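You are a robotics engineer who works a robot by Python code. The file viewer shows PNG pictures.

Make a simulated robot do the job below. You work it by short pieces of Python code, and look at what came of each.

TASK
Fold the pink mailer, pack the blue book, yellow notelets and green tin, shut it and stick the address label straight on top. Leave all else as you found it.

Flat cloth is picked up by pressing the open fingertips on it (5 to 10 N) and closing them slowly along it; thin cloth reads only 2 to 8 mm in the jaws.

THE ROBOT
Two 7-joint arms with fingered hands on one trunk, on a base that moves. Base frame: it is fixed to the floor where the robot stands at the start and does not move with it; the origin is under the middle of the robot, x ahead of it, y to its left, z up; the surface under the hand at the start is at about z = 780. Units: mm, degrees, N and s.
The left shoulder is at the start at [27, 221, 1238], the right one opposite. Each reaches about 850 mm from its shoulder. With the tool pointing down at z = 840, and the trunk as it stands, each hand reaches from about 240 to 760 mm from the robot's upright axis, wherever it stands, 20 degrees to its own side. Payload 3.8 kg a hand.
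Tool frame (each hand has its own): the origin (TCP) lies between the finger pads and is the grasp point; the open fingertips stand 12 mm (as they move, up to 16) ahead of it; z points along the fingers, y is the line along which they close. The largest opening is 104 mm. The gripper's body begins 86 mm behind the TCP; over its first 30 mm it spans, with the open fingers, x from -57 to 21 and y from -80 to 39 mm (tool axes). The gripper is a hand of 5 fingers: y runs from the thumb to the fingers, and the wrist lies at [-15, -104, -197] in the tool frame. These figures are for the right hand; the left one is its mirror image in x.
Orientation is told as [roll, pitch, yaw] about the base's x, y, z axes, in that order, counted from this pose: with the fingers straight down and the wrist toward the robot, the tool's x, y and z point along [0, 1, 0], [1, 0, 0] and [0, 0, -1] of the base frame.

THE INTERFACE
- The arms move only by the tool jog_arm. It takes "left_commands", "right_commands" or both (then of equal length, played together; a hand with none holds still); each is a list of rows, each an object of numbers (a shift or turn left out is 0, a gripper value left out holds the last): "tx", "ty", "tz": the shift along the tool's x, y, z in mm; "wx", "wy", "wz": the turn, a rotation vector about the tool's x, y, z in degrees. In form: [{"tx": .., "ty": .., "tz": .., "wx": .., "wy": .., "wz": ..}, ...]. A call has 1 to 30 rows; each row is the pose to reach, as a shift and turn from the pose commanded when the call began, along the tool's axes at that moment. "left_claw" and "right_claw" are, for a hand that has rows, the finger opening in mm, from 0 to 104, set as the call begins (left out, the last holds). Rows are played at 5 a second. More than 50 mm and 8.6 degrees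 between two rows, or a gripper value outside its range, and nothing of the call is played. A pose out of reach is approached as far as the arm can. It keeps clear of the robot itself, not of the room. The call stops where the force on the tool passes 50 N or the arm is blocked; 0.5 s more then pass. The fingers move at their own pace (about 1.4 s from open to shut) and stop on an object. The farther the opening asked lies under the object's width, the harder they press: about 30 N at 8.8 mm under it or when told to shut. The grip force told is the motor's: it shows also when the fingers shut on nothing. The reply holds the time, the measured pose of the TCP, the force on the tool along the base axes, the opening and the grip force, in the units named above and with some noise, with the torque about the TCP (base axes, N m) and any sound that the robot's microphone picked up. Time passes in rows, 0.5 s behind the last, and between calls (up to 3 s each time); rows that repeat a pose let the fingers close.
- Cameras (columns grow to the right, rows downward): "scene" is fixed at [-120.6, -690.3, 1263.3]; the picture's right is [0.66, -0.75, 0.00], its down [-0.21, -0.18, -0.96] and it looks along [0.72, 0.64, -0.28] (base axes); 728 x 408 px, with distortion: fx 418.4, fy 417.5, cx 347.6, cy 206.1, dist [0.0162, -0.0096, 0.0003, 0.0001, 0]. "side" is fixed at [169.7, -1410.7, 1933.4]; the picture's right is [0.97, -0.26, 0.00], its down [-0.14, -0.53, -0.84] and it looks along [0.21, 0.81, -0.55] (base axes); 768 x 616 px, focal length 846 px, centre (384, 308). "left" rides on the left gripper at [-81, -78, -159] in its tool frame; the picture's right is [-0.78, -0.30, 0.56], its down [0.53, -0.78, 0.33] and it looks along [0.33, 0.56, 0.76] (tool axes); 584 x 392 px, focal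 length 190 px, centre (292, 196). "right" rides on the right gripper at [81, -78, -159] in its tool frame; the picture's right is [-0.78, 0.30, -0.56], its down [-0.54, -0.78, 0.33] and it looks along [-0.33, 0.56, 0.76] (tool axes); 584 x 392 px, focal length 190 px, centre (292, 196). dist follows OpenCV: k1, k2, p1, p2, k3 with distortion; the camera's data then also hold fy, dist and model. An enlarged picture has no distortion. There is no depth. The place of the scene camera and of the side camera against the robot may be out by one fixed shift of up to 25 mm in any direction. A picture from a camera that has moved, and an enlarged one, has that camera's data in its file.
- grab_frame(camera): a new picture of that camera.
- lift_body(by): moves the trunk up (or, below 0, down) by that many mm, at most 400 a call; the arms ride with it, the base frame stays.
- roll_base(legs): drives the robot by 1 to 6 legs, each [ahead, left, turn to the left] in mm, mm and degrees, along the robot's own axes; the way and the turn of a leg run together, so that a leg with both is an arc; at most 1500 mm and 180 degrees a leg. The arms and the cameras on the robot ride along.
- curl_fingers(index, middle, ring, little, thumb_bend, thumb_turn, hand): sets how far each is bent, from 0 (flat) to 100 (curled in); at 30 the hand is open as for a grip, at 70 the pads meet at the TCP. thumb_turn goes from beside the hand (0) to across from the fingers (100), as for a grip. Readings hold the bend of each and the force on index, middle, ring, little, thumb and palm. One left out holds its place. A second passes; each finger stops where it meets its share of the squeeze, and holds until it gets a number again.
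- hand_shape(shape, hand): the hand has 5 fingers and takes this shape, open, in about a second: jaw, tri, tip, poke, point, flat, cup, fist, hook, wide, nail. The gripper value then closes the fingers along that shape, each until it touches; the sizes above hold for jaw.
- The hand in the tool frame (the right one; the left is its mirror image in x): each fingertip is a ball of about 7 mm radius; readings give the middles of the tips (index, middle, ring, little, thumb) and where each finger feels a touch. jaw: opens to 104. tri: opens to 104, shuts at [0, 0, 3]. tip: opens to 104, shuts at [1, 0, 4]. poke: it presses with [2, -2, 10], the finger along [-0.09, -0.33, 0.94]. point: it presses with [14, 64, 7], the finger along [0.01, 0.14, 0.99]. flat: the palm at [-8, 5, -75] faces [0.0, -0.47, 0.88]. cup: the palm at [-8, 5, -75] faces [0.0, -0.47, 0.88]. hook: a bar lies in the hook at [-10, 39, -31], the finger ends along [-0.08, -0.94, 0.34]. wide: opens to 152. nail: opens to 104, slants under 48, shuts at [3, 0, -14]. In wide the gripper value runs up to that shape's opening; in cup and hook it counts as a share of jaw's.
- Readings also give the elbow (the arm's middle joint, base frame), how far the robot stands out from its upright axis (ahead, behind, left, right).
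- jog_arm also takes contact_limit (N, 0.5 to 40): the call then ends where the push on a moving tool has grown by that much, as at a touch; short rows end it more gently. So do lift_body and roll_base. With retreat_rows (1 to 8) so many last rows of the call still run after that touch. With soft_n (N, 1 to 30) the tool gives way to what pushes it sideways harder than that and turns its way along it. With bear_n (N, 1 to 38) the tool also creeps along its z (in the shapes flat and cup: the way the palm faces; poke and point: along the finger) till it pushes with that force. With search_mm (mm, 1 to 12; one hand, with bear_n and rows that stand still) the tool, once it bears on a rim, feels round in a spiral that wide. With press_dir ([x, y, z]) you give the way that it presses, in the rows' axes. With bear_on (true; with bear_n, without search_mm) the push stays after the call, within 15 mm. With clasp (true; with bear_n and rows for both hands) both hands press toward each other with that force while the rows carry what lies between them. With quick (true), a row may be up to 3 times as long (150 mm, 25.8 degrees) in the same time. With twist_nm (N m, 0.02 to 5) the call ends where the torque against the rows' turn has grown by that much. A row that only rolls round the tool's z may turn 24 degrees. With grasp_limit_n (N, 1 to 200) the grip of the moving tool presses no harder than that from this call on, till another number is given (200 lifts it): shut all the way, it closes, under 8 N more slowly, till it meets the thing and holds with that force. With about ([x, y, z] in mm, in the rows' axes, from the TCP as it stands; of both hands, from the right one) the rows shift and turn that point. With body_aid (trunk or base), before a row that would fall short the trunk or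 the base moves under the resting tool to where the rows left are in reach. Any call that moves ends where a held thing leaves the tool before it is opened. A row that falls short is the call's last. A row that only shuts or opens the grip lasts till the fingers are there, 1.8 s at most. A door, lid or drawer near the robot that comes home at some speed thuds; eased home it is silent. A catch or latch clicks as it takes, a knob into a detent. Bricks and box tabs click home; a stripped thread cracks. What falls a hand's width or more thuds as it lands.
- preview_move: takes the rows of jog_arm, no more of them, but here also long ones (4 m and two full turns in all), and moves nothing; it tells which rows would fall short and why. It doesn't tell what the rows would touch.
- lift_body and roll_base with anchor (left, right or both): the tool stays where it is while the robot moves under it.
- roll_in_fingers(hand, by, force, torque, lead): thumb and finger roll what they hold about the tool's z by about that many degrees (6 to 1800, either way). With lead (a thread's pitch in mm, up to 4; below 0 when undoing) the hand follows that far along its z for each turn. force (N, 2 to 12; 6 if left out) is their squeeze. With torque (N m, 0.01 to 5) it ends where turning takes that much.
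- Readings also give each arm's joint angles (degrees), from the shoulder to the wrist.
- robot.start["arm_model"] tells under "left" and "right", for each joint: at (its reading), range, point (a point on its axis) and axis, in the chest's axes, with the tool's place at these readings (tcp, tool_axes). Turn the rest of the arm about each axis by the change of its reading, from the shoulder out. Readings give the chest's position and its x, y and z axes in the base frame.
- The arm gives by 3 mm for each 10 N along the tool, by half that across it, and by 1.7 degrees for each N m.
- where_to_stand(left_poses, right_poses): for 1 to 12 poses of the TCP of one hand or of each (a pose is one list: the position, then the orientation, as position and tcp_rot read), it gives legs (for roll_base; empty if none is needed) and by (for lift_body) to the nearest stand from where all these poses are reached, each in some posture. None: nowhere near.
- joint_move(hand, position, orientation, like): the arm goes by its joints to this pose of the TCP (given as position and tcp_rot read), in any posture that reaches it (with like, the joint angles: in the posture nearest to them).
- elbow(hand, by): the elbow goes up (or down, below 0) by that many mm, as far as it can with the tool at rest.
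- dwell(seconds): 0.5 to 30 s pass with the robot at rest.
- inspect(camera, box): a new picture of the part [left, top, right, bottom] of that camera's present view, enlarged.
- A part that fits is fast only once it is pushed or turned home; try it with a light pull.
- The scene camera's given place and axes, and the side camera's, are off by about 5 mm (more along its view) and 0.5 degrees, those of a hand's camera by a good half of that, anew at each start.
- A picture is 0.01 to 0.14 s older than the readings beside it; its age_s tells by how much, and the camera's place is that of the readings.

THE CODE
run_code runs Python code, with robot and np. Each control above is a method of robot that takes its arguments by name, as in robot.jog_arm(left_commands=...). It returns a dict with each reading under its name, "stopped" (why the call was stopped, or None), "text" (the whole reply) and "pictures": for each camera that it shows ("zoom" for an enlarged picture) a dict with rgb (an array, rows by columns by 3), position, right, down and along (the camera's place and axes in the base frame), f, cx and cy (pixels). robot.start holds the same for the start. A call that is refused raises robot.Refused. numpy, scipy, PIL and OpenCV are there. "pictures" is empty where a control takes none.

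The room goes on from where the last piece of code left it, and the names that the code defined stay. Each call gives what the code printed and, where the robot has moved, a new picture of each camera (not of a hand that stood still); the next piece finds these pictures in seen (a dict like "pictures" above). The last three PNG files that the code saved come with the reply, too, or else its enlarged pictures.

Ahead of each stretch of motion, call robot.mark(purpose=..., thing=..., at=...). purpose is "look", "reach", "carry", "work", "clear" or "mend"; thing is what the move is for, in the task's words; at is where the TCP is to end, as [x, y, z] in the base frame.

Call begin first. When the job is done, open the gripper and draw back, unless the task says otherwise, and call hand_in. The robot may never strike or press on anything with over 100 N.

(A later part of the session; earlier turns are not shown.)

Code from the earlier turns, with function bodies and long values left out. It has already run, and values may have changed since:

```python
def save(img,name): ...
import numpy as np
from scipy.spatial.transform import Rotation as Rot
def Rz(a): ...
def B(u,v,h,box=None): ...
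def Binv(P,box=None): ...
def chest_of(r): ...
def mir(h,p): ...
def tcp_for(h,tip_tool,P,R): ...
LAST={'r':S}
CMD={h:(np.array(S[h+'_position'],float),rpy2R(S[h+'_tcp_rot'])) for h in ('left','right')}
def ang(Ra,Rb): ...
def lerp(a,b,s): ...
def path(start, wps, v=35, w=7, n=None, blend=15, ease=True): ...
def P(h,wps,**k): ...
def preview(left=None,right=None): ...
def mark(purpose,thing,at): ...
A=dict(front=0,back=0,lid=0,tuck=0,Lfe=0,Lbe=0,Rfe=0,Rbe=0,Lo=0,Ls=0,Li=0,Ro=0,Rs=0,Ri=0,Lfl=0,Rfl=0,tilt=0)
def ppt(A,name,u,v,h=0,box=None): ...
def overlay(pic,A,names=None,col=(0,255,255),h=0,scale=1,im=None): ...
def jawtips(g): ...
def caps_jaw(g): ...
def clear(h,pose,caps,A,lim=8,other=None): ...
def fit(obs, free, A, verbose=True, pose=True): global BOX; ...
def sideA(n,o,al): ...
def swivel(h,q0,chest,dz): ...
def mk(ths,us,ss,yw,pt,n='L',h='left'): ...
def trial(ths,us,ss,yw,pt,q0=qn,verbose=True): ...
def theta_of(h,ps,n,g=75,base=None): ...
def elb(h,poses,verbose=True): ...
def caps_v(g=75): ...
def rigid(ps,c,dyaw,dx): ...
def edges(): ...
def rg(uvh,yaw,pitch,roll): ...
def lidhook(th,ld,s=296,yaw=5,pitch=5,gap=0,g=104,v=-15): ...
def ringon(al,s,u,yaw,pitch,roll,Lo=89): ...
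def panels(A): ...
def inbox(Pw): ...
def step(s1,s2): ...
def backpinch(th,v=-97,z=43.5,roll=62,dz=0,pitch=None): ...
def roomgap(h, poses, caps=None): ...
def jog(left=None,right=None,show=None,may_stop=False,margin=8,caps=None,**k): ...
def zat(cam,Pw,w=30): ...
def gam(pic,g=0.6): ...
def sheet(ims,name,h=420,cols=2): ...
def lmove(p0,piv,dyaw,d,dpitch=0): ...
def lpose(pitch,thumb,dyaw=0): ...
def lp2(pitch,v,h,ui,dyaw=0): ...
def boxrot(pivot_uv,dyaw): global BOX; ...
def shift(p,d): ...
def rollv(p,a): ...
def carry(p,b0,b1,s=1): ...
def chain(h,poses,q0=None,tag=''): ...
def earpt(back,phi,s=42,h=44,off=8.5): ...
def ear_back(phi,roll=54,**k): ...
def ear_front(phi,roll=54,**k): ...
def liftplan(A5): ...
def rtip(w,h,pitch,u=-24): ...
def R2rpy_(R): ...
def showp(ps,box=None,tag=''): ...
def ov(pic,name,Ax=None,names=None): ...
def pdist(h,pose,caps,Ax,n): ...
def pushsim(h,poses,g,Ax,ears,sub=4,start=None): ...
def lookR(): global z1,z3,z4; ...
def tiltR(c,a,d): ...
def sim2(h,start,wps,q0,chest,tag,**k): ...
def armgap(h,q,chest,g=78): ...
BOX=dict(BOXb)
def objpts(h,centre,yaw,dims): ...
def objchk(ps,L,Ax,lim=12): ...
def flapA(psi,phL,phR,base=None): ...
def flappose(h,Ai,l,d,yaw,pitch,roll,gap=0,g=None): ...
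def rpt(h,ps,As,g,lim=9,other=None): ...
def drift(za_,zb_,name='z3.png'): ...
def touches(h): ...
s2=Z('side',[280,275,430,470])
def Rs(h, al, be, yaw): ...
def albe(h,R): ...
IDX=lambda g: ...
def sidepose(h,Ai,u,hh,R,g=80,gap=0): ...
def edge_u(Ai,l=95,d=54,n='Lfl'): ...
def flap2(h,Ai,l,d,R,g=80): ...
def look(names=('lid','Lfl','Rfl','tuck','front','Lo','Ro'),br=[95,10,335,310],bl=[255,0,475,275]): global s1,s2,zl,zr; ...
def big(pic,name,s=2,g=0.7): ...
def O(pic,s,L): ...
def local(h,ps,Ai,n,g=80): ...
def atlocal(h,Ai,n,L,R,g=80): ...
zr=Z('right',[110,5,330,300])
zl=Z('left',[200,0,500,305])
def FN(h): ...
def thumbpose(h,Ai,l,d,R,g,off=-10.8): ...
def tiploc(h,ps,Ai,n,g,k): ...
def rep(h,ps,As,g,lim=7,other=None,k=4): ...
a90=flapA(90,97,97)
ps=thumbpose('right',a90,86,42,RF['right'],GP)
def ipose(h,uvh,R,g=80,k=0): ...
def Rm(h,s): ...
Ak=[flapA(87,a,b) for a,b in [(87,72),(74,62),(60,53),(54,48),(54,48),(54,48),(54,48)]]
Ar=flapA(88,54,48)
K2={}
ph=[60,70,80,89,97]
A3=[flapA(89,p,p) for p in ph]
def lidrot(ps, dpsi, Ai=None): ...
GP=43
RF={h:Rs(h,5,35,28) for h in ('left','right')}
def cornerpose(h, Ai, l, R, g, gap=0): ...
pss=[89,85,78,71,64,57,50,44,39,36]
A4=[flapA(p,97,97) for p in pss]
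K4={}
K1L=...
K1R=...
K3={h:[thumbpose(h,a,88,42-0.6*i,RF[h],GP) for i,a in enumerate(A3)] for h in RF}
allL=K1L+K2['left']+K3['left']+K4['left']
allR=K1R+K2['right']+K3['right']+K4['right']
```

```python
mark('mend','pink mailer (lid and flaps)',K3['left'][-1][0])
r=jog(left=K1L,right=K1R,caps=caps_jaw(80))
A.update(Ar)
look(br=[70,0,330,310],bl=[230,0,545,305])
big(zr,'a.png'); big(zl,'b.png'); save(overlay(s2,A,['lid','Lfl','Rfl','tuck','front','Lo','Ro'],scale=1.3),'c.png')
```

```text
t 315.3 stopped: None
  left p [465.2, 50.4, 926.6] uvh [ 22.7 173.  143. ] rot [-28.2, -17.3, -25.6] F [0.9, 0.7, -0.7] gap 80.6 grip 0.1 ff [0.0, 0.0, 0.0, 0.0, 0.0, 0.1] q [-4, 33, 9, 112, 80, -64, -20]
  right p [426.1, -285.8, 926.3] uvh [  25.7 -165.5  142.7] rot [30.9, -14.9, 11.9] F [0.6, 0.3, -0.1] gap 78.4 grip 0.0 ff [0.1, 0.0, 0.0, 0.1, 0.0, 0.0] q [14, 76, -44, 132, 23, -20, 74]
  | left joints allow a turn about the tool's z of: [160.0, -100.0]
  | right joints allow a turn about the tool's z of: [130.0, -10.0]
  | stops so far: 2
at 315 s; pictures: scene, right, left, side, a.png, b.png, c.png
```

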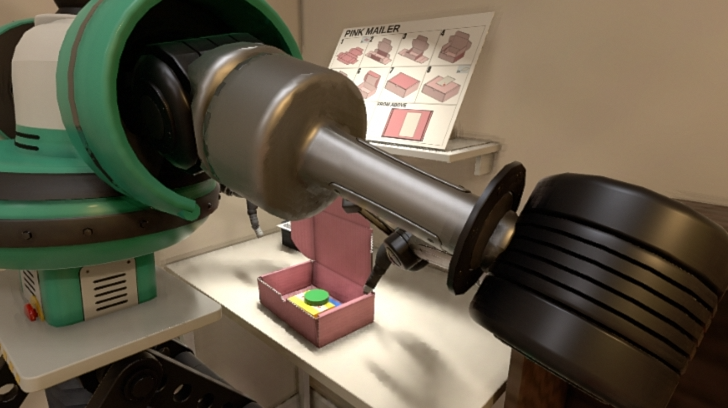

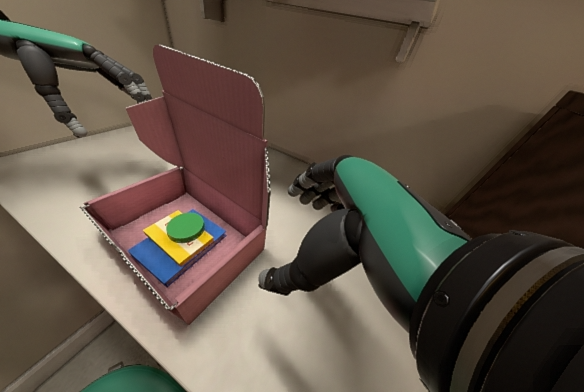

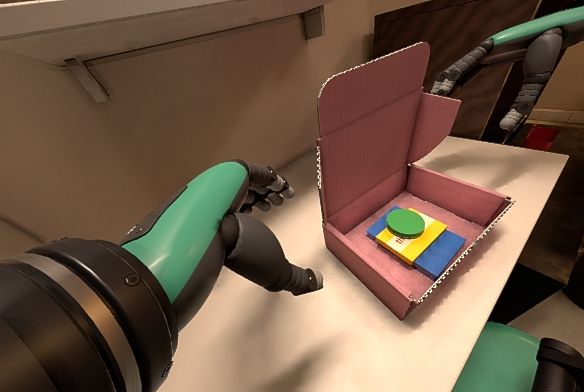

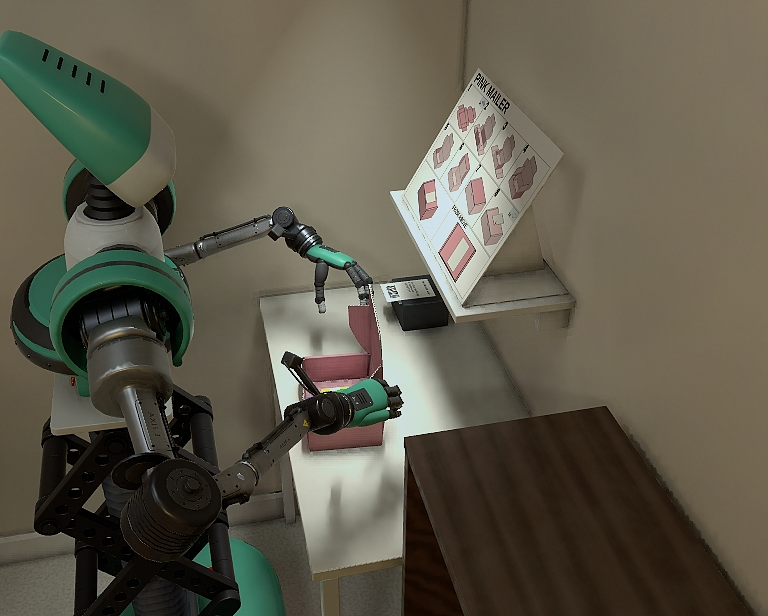

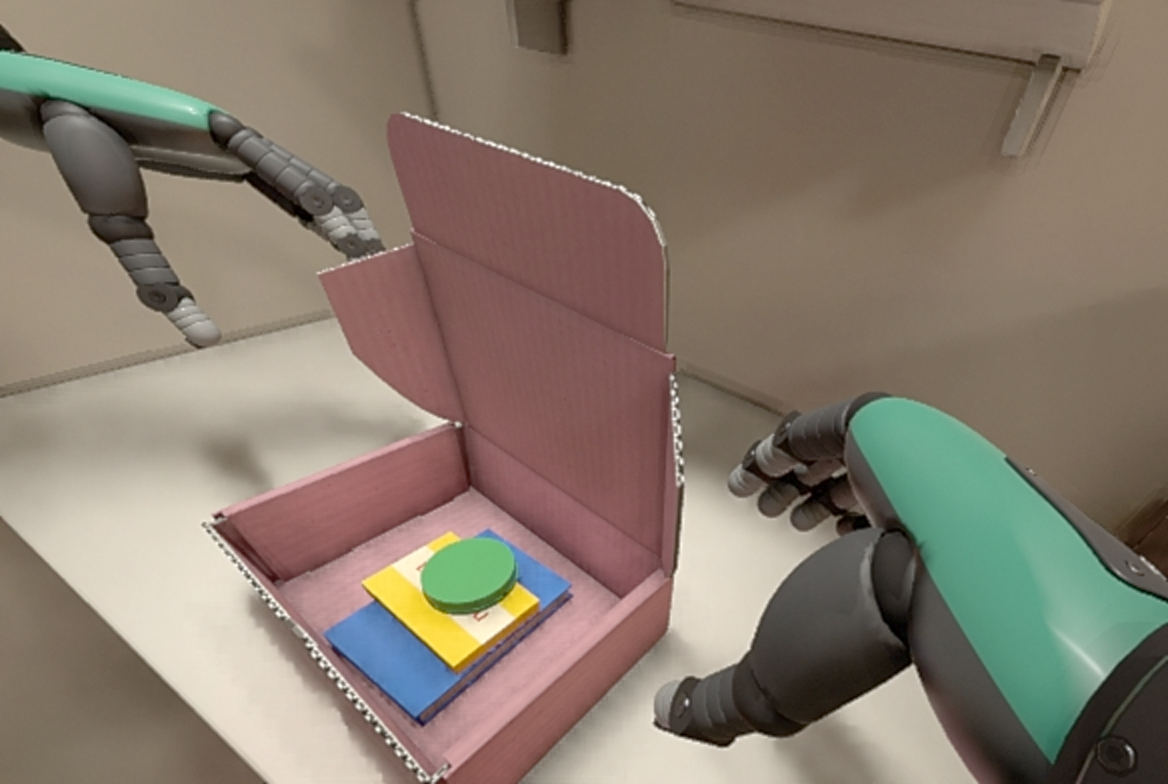

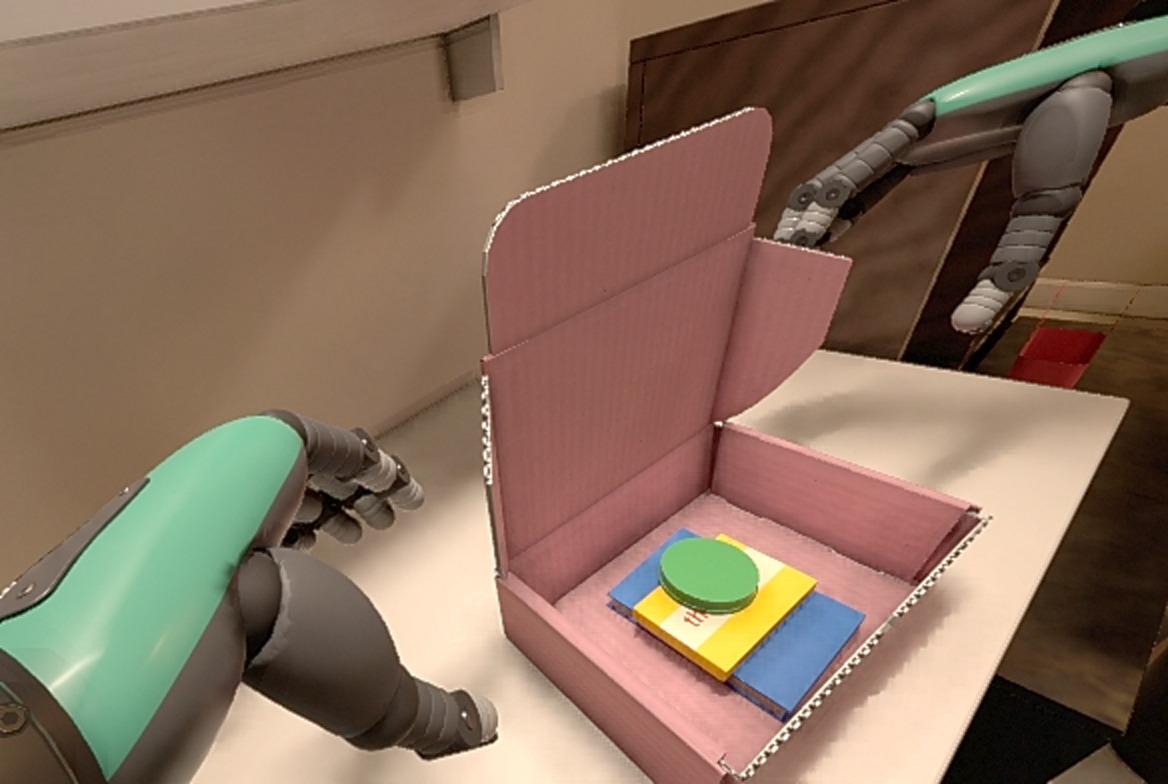

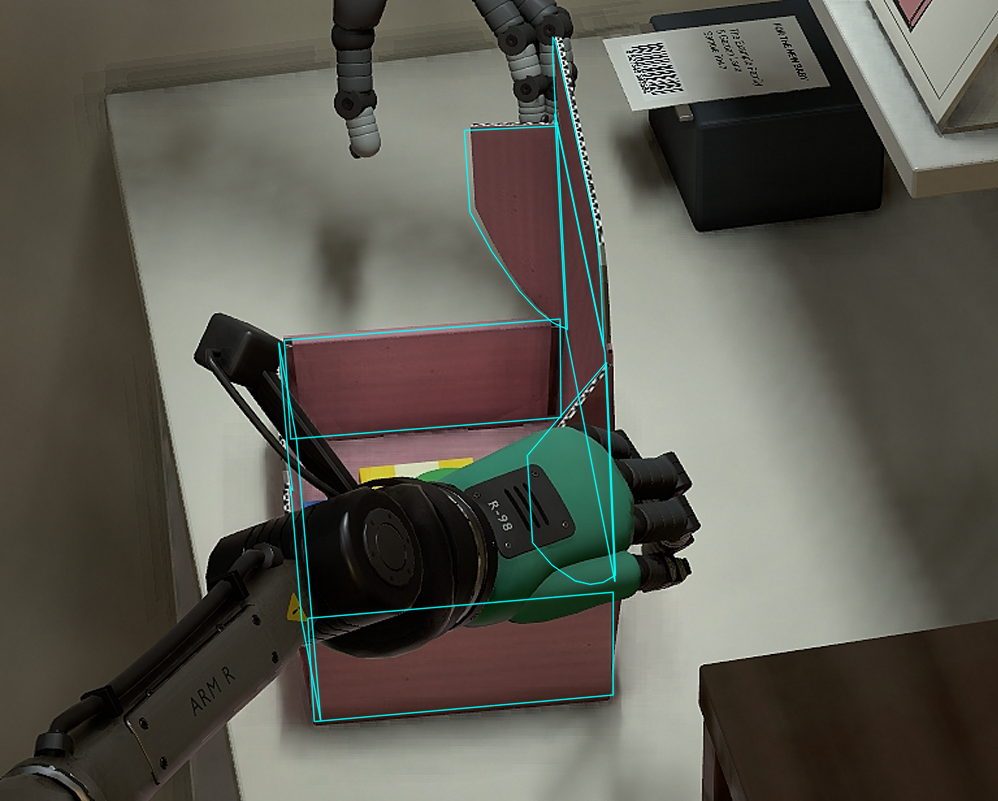

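```python
obs=O(zr,2,[(318,274,'Lfl',241,150.5,-1),(354,354,'Lfl',191,150.5,0),(414,246,'Lfl',259.5,96.5,0),(411,232,'lid',266,96.5,0),(674,356,'lid',266,-96.5,0),(680,488,'Rfl',241,-150.5,-1.5),(464,424,'lid',131.7,96.5,0),(470,489,'base',67.5,100.3,0),(205,525,'front',-132.3,105.3,-1.5),(667,630,'Ro',70.5,-107.3,-3)])
obs+=O(zl,2,[(754,225,'lid',266,-96.5,0),(851,259,'Rfl',241,-150.5,0),(824,340,'Rfl',191,-150.5,0),(713,425,'lid',131.7,-96.5,0),(709,492,'base',67.5,-100.3,0),(483,359,'lid',266,96.5,0),(991,518,'front',-132.3,-105.3,-1.5),(489,487,'Lfl',241,150.5,-1.5),(505,633,'Lo',70.5,107.3,-3)])
obs+=O(s2,1.3,[(471,125,'Lfl',241,150.5,-1),(475,208,'Lfl',191,150.5,0),(316,724,'Ro',-70.5,-107.3,-3),(613,698,'Ro',70.5,-107.3,-3)])
fit(obs,['lid','Lfl','Rfl','front','back'],A)
ps0=180-A['lid']-A['back']; print('psi',ps0)
Ar=dict(A); RF={h:Rs(h,5,35,28) for h in ('left','right')}
for h in RF:
    sg=1 if h=='left' else -1
    c=thumbpose(h,Ar,88,42,RF[h],GP); K2[h]=P(h,[ipose(h,(22,sg*159,147),RF[h],GP,4),ipose(h,(51,sg*148,148),RF[h],GP,4),c],v=22,blend=8,n=6)
    rep(h,K2[h],[Ar]*6,GP)
ph=[58,69,80,89,97]; A3=[flapA(ps0,p,p) for p in ph]
K3={h:[thumbpose(h,a,88,42-0.5*i,RF[h],GP) for i,a in enumerate(A3)] for h in RF}
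rep('left',K3['left'],A3,GP)
```

```text
c [ 420.2 -118.3] yaw -6.99 {'lid': np.float64(6.2), 'Lfl': np.float64(50.3), 'Rfl': np.float64(44.7), 'front': np.float64(84.4), 'back': np.float64(84.9)} err [1.3 0.9 1.9 0.4 1.1 2.2 3.  2.7 1.5 0.7 0.8 0.9 2.6 3.3 2.5 1.7 0.5 1.9
 2.8 0.4 0.9 1.6 0.5]
psi 88.88055524584146
0 th [  3. 175. 135.] ix [ 54. 152. 154.] {}
1 th [ 16. 164. 143.] ix [ 66. 142. 162.] {}
2 th [ 31. 156. 147.] ix [ 81. 133. 166.] {}
3 th [ 47. 148. 148.] ix [ 98. 126. 167.] {}
4 th [ 48. 137. 148.] ix [ 99. 114. 167.] {'thumbtip|Lfl': 5.2}
5 th [ 46. 130. 148.] ix [ 97. 108. 167.] {'thumbtip|Lfl': -0.5, 'thumb1|Lfl': 3.9}
0 th [   6. -169.  137.] ix [  56. -146.  155.] {}
1 th [  18. -161.  144.] ix [  69. -139.  163.] {}
2 th [  32. -155.  147.] ix [  83. -133.  166.] {}
3 th [  47. -149.  148.] ix [  98. -126.  167.] {}
4 th [  50. -139.  148.] ix [ 101. -116.  167.] {'thumbtip|Rfl': 3.8}
5 th [  50. -133.  148.] ix [ 100. -111.  167.] {'thumbtip|Rfl': -0.5, 'thumb1|Rfl': 2.8}
0 th [ 42. 127. 148.] ix [ 93. 104. 167.] {'thumbtip|Lfl': -0.5, 'thumb1|Lfl': 5.4}
1 th [ 37. 120. 148.] ix [ 88.  98. 167.] {'thumbtip|Lfl': -0.5, 'indextip|lid': 7.0}
2 th [ 34. 113. 148.] ix [ 85.  90. 167.] {'thumbtip|Lfl': -0.5, 'indextip|lid': 3.6, 'index2|lid': 5.8, 'indextip|Lfl': 6.1}
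3 th [ 33. 107. 148.] ix [ 83.  84. 167.] {'thumbtip|Lfl': -0.5, 'indextip|lid': 2.0, 'index2|lid': 4.2}
4 th [ 32. 101. 148.] ix [ 82.  78. 167.] {'thumbtip|Lfl': -0.5, 'indextip|lid': 1.5, 'index2|lid': 3.7}
at 315 s; pictures: none, as the robot has not moved
```

```python
mark('work','pink mailer (lid flaps)',K3['left'][-1][0])
r=jog(left=K2['left']+K3['left'],right=K2['right']+K3['right'],left_claw=GP,right_claw=GP,caps=caps_jaw(GP)); touches('left'); touches('right')
A.update(A3[-1])
look(br=[90,0,350,310],bl=[200,0,500,305])
```

```text
t 318.0 stopped: None
  left p [490.0, -33.2, 940.4] uvh [ 58.9  93.  156.8] rot [-31.4, -16.7, -25.3] F [0.3, 1.5, -0.1] gap 45.1 grip 0.0 ff [0.0, 0.0, 0.1, 0.0, 2.0, 0.0] q [5, 29, -4, 112, 70, -62, -8]
  right p [467.2, -218.8, 943.0] uvh [ 58.8 -94.  159.4] rot [31.4, -16.5, 11.2] F [0.0, -2.3, -0.7] gap 43.2 grip 0.1 ff [0.0, 0.1, 0.0, 0.1, 2.5, 0.0] q [25, 58, -50, 127, 25, -33, 67]
  | left joints allow a turn about the tool's z of: [170.0, -160.0]
  | right joints allow a turn about the tool's z of: [130.0, -20.0]
  | stops so far: 2
left tips [[82.7, 77.0, 164.7], [89.4, 90.4, 156.9], [97.6, 104.5, 152.1], [105.0, 122.0, 154.5], [32.2, 100.9, 145.4]] 
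  touch [None, None, None, None, [32.5, 95.0, 146.3]]
right tips [[82.4, -79.1, 167.4], [89.0, -91.8, 158.7], [97.3, -106.0, 154.4], [103.7, -124.4, 156.6], [31.7, -102.1, 146.7]] 
  touch [None, None, None, None, [31.4, -96.7, 147.2]]
at 318 s; pictures: scene, right, left, side, a.png, b.png, c.png
```

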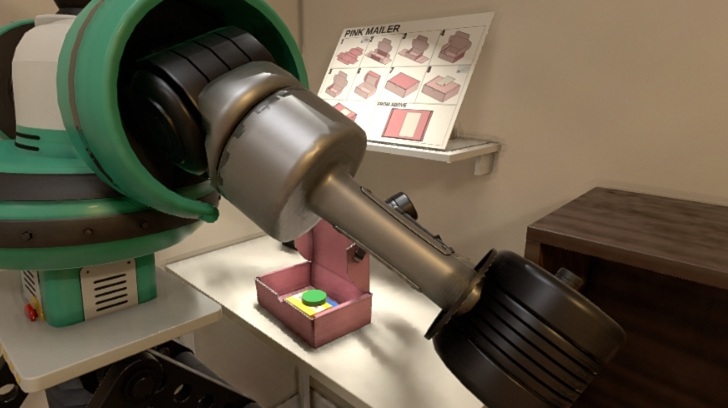

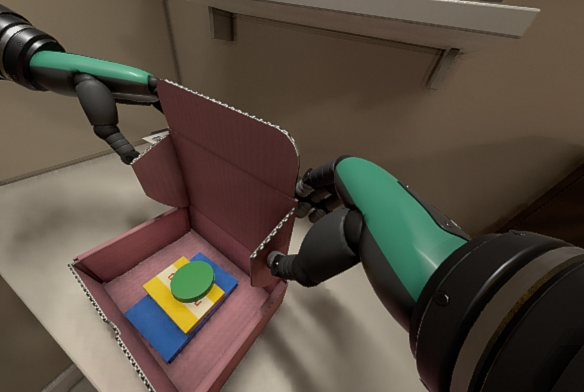

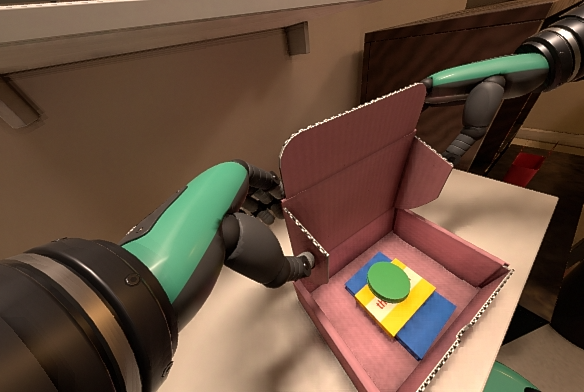

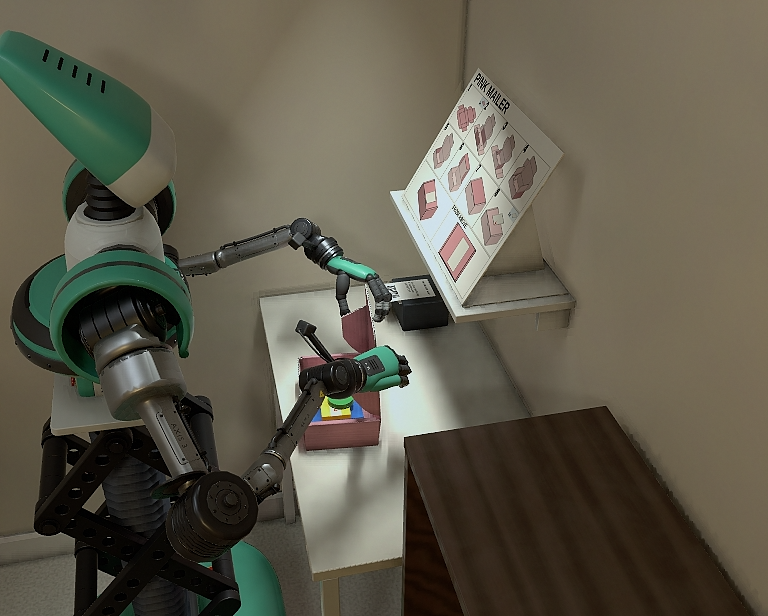

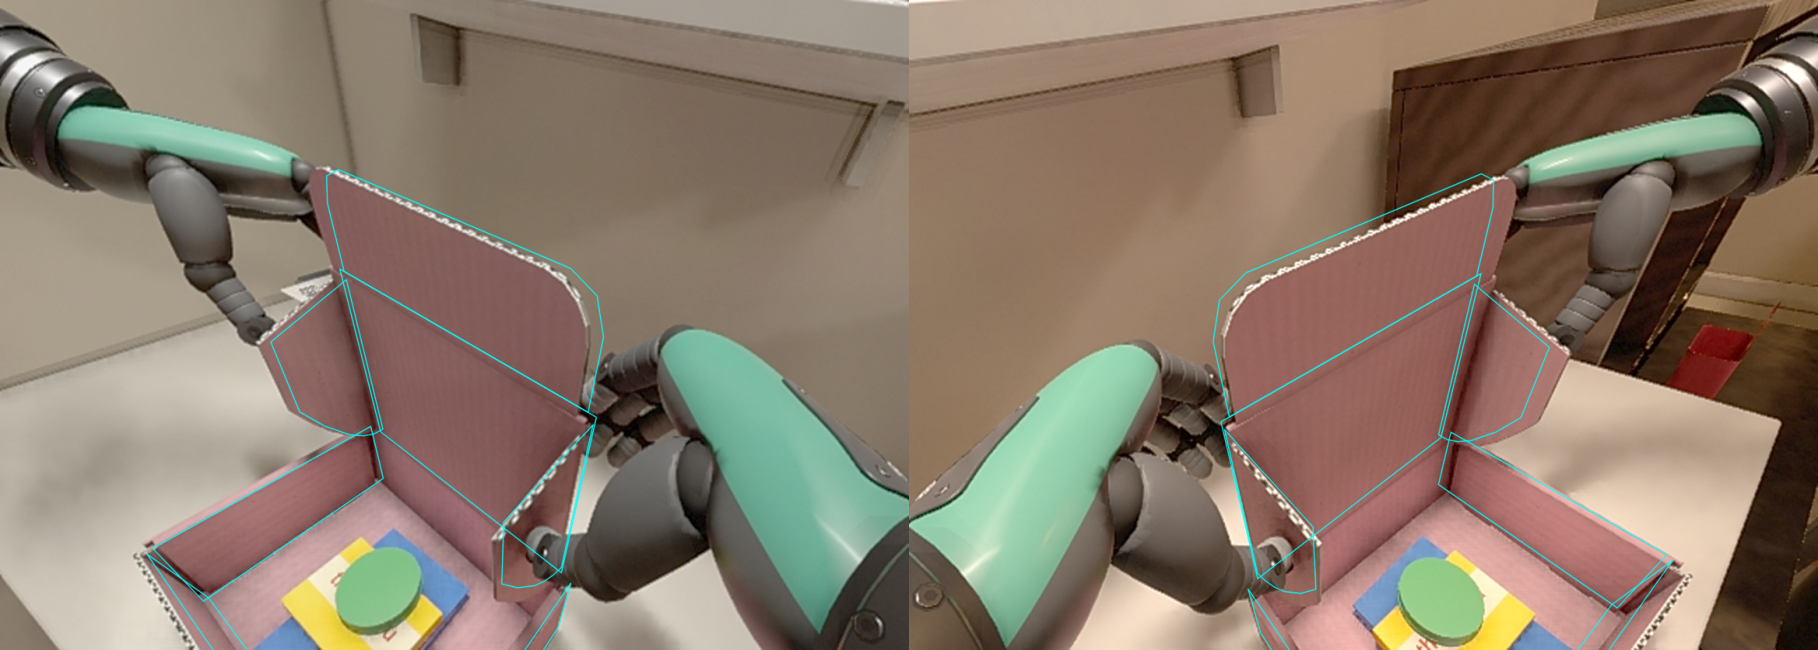

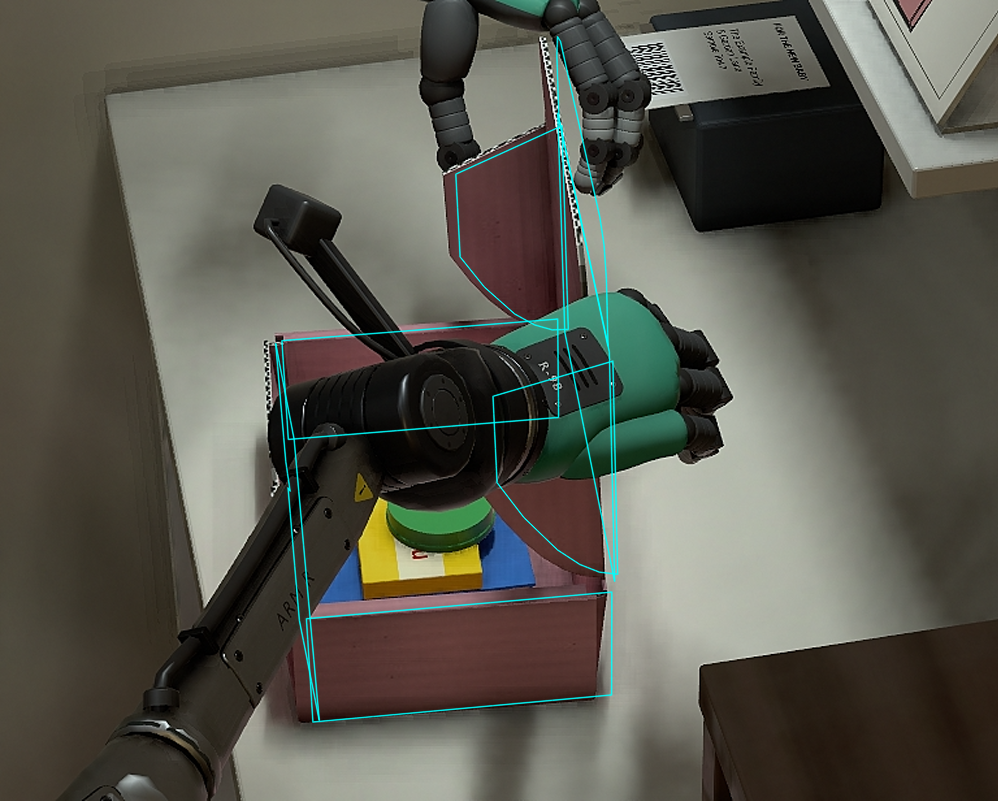

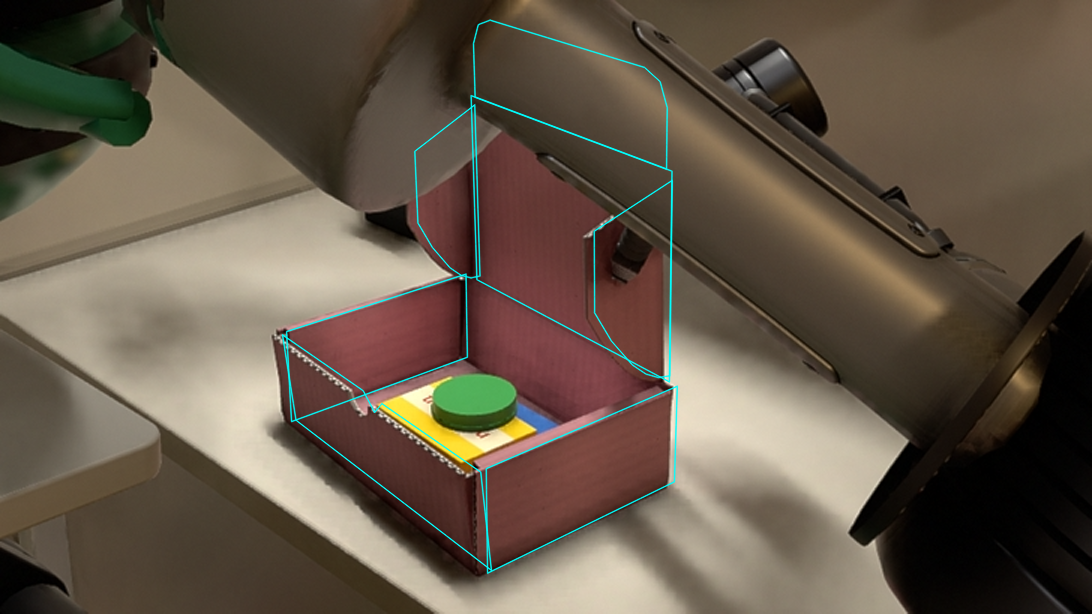

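```python
big(zr,'a.png'); big(zl,'b.png'); save(s2['rgb'],'c.png')
```

```text
at 318 s; pictures: a.png, b.png, c.png
```

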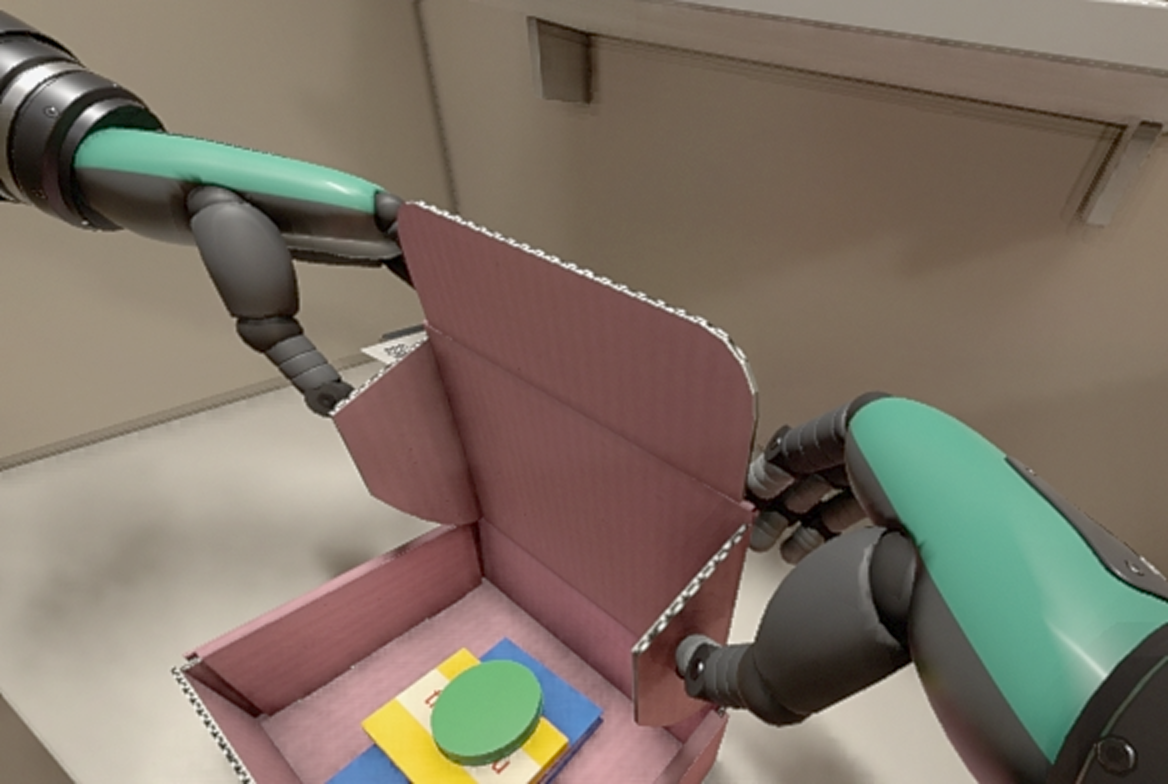

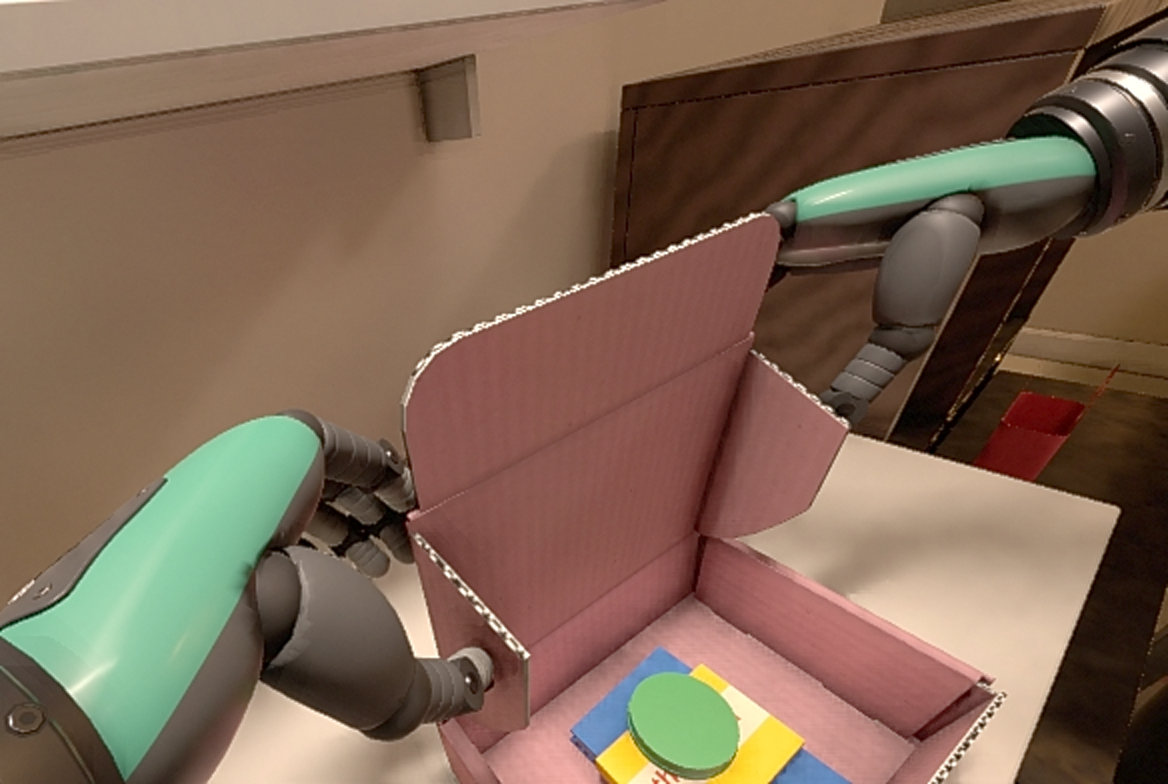

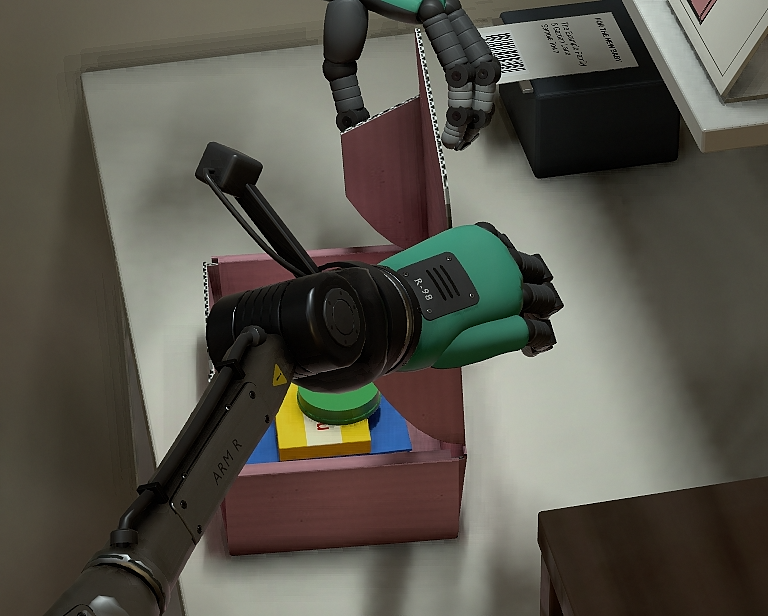

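```python
obs=O(zr,2,[(333,415,'Lfl',241,150.5,-1),(371,493,'Lfl',191,150.5,0),(425,324,'lid',266,96.5,0),(754,509,'lid',266,-96.5,0),(635,651,'Rfl',241,-150.5,-1.5),(637,724,'Rfl',191,-150.5,-1.5),(485,579,'base',67.5,100.3,0),(173,671,'front',-132.3,105.3,-1.5)])
obs+=O(zl,2,[(752,334,'lid',266,-96.5,0),(848,427,'Rfl',241,-150.5,-1),(811,506,'Rfl',191,-150.5,0),(693,594,'base',67.5,-100.3,0),(409,516,'lid',266,96.5,0),(1003,693,'front',-132.3,-105.3,-1.5),(526,655,'Lfl',241,150.5,-1.5),(527,727,'Lfl',191,150.5,-1.5)])
obs+=O(s2,1,[(341,133,'Lfl',241,150.5,-1),(346,197,'Lfl',191,150.5,0),(230,555,'Ro',-70.5,-107.3,-3),(458,537,'Ro',70.5,-107.3,-3),(204,263,'front',-132.3,105.3,-1.5)])
fit(obs,['lid','Lfl','Rfl','front','back'],A)
ps0=180-A['lid']-A['back']; print('psi',ps0)
TH={}
for h in RF:
    TH[h]=tiploc(h,CMD[h],A,FN(h),GP,4); print(h,'thumb',TH[h].round(1),'index',tiploc(h,CMD[h],A,'lid',GP,0).round(1))
GP2=35
pss=[86,80,73,66,59,52,46,41,37]; A4=[flapA(p,96,96) for p in pss]
K4={}
for h in RF:
    sg=1 if h=='left' else -1; K4[h]=[]
    for a,p in zip(A4,pss):
        s=(ps0-p)/(ps0-37); R=Rs(h,5+12*s,35-7*s,28)
        K4[h].append((tcp_for(h,jawtips(GP2)[4],ppt(a,FN(h),*TH[h]),R),R))
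    print(h,[tiploc(h,p,a,'lid',GP2,0).round(0).tolist() for p,a in zip(K4[h],A4)])
rep('left',K4['left'],A4,GP2,other=[('right',p,caps_jaw(GP2)) for p in K4['right']]); rep('right',K4['right'],A4,GP2)
chain('left',K4['left']); chain('right',K4['right'])
```

```text
c [ 415.1 -116. ] yaw -8.01 {'lid': np.float64(5.2), 'Lfl': np.float64(97.0), 'Rfl': np.float64(93.7), 'front': np.float64(84.5), 'back': np.float64(86.0)} err [0.7 3.6 0.8 1.8 1.  1.4 4.2 0.4 0.3 1.7 2.7 3.7 0.7 0.1 1.3 0.6 0.7 0.4
 1.2 0.8 0.9]
psi 88.75848889885114
left thumb [219.6 131.7  -9.2] index [237.3  78.4 -16.9]
right thumb [ 219.5 -128.4   -8.9] index [237.3 -78.6 -19.7]
left [[233.0, 80.0, -10.0], [229.0, 80.0, -11.0], [225.0, 80.0, -12.0], [220.0, 80.0, -12.0], [215.0, 80.0, -12.0], [210.0, 80.0, -11.0], [206.0, 80.0, -10.0], [203.0, 80.0, -9.0], [201.0, 80.0, -8.0]]
right [[233.0, -81.0, -13.0], [229.0, -81.0, -14.0], [224.0, -81.0, -15.0], [220.0, -81.0, -15.0], [215.0, -80.0, -15.0], [210.0, -80.0, -14.0], [206.0, -80.0, -13.0], [203.0, -80.0, -12.0], [201.0, -80.0, -11.0]]
0 th [ 32. 100. 146.] ix [ 75.  80. 163.] {'thumbtip|Lfl': -2.1, 'indextip|lid': -0.2, 'index2|lid': 2.9, 'middletip|lid': 6.2}
1 th [ 23. 100. 141.] ix [ 66.  80. 159.] {'thumbtip|Lfl': -2.1, 'indextip|lid': 0.9, 'index2|lid': 4.7, 'middletip|lid': 6.4}
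2 th [ 13. 100. 135.] ix [ 56.  80. 153.] {'thumbtip|Lfl': -2.1, 'indextip|lid': 1.7, 'middletip|lid': 6.3, 'index2|lid': 6.3}
3 th [  5. 100. 127.] ix [ 47.  80. 146.] {'thumbtip|Lfl': -2.1, 'indextip|lid': 1.9, 'middletip|lid': 5.6, 'middletip|Lfl': 7.0}
4 th [ -3. 100. 118.] ix [ 39.  80. 138.] {'thumbtip|Lfl': -2.1, 'indextip|lid': 1.7, 'middletip|lid': 4.4, 'middletip|Lfl': 5.8, 'thumb1|Lfl': 6.8}
5 th [ -9. 100. 108.] ix [ 32.  80. 129.] {'thumbtip|Lfl': -2.1, 'indextip|lid': 0.9, 'middletip|lid': 2.8, 'middletip|Lfl': 4.1, 'thumb1|Lfl': 6.2}
6 th [-13. 100.  99.] ix [ 28.  80. 120.] {'thumbtip|Lfl': -2.1, 'indextip|lid': -0.2, 'middletip|lid': 1.0, 'middletip|Lfl': 2.4, 'thumb1|Lfl': 5.7}
7 th [-16. 100.  92.] ix [ 24.  80. 113.] {'thumbtip|Lfl': -2.1, 'indextip|lid': -1.3, 'middletip|lid': -0.7, 'middletip|Lfl': 0.7, 'thumb1|Lfl': 5.3, 'index2|lid': 6.6}
8 th [-18. 100.  85.] ix [ 22.  80. 107.] {'indextip|lid': -2.4, 'middletip|lid': -2.2, 'thumbtip|Lfl': -2.1, 'middletip|Lfl': -0.8, 'thumb1|Lfl': 5.0, 'index2|lid': 5.8}
0 th [  35. -101.  146.] ix [ 78. -81. 163.] {'thumbtip|Rfl': -2.4, 'indextip|lid': 3.2, 'index2|lid': 6.2}
1 th [  26. -101.  142.] ix [ 69. -81. 159.] {'thumbtip|Rfl': -2.4, 'indextip|lid': 4.2}
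2 th [  17. -101.  136.] ix [ 59. -81. 154.] {'thumbtip|Rfl': -2.4, 'indextip|lid': 5.0}
3 th [   8. -101.  128.] ix [ 50. -81. 147.] {'thumbtip|Rfl': -2.4, 'indextip|lid': 5.2}
4 th [   0. -101.  120.] ix [ 42. -80. 139.] {'thumbtip|Rfl': -2.4, 'indextip|lid': 5.0, 'thumb1|Rfl': 6.5}
5 th [  -6. -101.  110.] ix [ 35. -80. 131.] {'thumbtip|Rfl': -2.4, 'indextip|lid': 4.2, 'thumb1|Rfl': 5.9, 'middletip|lid': 6.1}
6 th [ -11. -101.  102.] ix [ 30. -80. 123.] {'thumbtip|Rfl': -2.4, 'indextip|lid': 3.2, 'middletip|lid': 4.3, 'thumb1|Rfl': 5.4, 'middletip|Rfl': 5.7}
7 th [ -14. -101.   94.] ix [ 26. -80. 116.] {'thumbtip|Rfl': -2.4, 'indextip|lid': 2.0, 'middletip|lid': 2.6, 'middletip|Rfl': 4.0, 'thumb1|Rfl': 5.0}
8 th [ -16. -101.   88.] ix [ 24. -80. 110.] {'thumbtip|Rfl': -2.4, 'indextip|lid': 0.9, 'middletip|lid': 1.1, 'middletip|Rfl': 2.5, 'thumb1|Rfl': 4.7}
 9 elbow [ -6. 190. 980.] [ 87. 200. 982.] q [-17.  27.   0. 121.  67. -45. -27.] margin [ 49.  50. 144.  22.  93.  54. 145.] err 0.0 maxstep 3.0
 9 elbow [  79. -620. 1037.] [ 138. -599. 1079.] q [  2.  52. -47. 132. -18. -38.  76.] margin [ 68.  75.  99.  11. 144.  76.  96.] err 0.0 maxstep 5.0
at 318 s; pictures: none, as the robot has not moved
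```

```python
mark('work','pink mailer (lid)',K4['left'][-1][0])
r=jog(left=K4['left'][:5],right=K4['right'][:5],left_claw=GP2,right_claw=GP2,caps=caps_jaw(GP2),may_stop=True); touches('left'); touches('right')
A.update(A4[4])
look(br=[70,20,350,350],bl=[200,20,520,350])
```

```text
t 319.6 stopped: None
  left p [447.7, -25.7, 912.8] uvh [ 19.7  94.  129.2] rot [-24.8, -21.3, -26.3] F [1.1, 1.7, 1.0] gap 32.4 grip 1.7 ff [1.6, 0.1, 0.0, 0.0, 1.7, 0.0] q [-10, 29, 0, 121, 68, -53, -17]
  right p [424.4, -212.5, 912.8] uvh [ 22.6 -94.2 129.2] rot [25.2, -21.2, 10.4] F [-0.9, -1.5, 1.1] gap 39.8 grip 0.0 ff [0.0, 0.0, 0.0, 0.0, 1.4, 0.0] q [10, 55, -46, 133, -1, -38, 74]
  | left joints allow a turn about the tool's z of: [180.0, -110.0]
  | right joints allow a turn about the tool's z of: [90.0, -320.0]
  | stops so far: 2
left tips [[40.0, 79.2, 137.1], [45.2, 94.1, 129.1], [48.3, 110.4, 124.8], [54.8, 129.5, 129.7], [0.5, 100.0, 118.2]] 
  touch [[35.0, 80.1, 134.9], None, None, None, [2.4, 92.4, 119.1]]
right tips [[43.4, -79.5, 137.3], [49.4, -94.4, 130.2], [55.7, -108.9, 127.9], [62.2, -126.8, 132.0], [-6.4, -102.8, 113.1]] 
  touch [None, None, None, None, [-6.2, -95.1, 114.2]]
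at 320 s; pictures: scene, right, left, side, a.png, b.png, c.png
```

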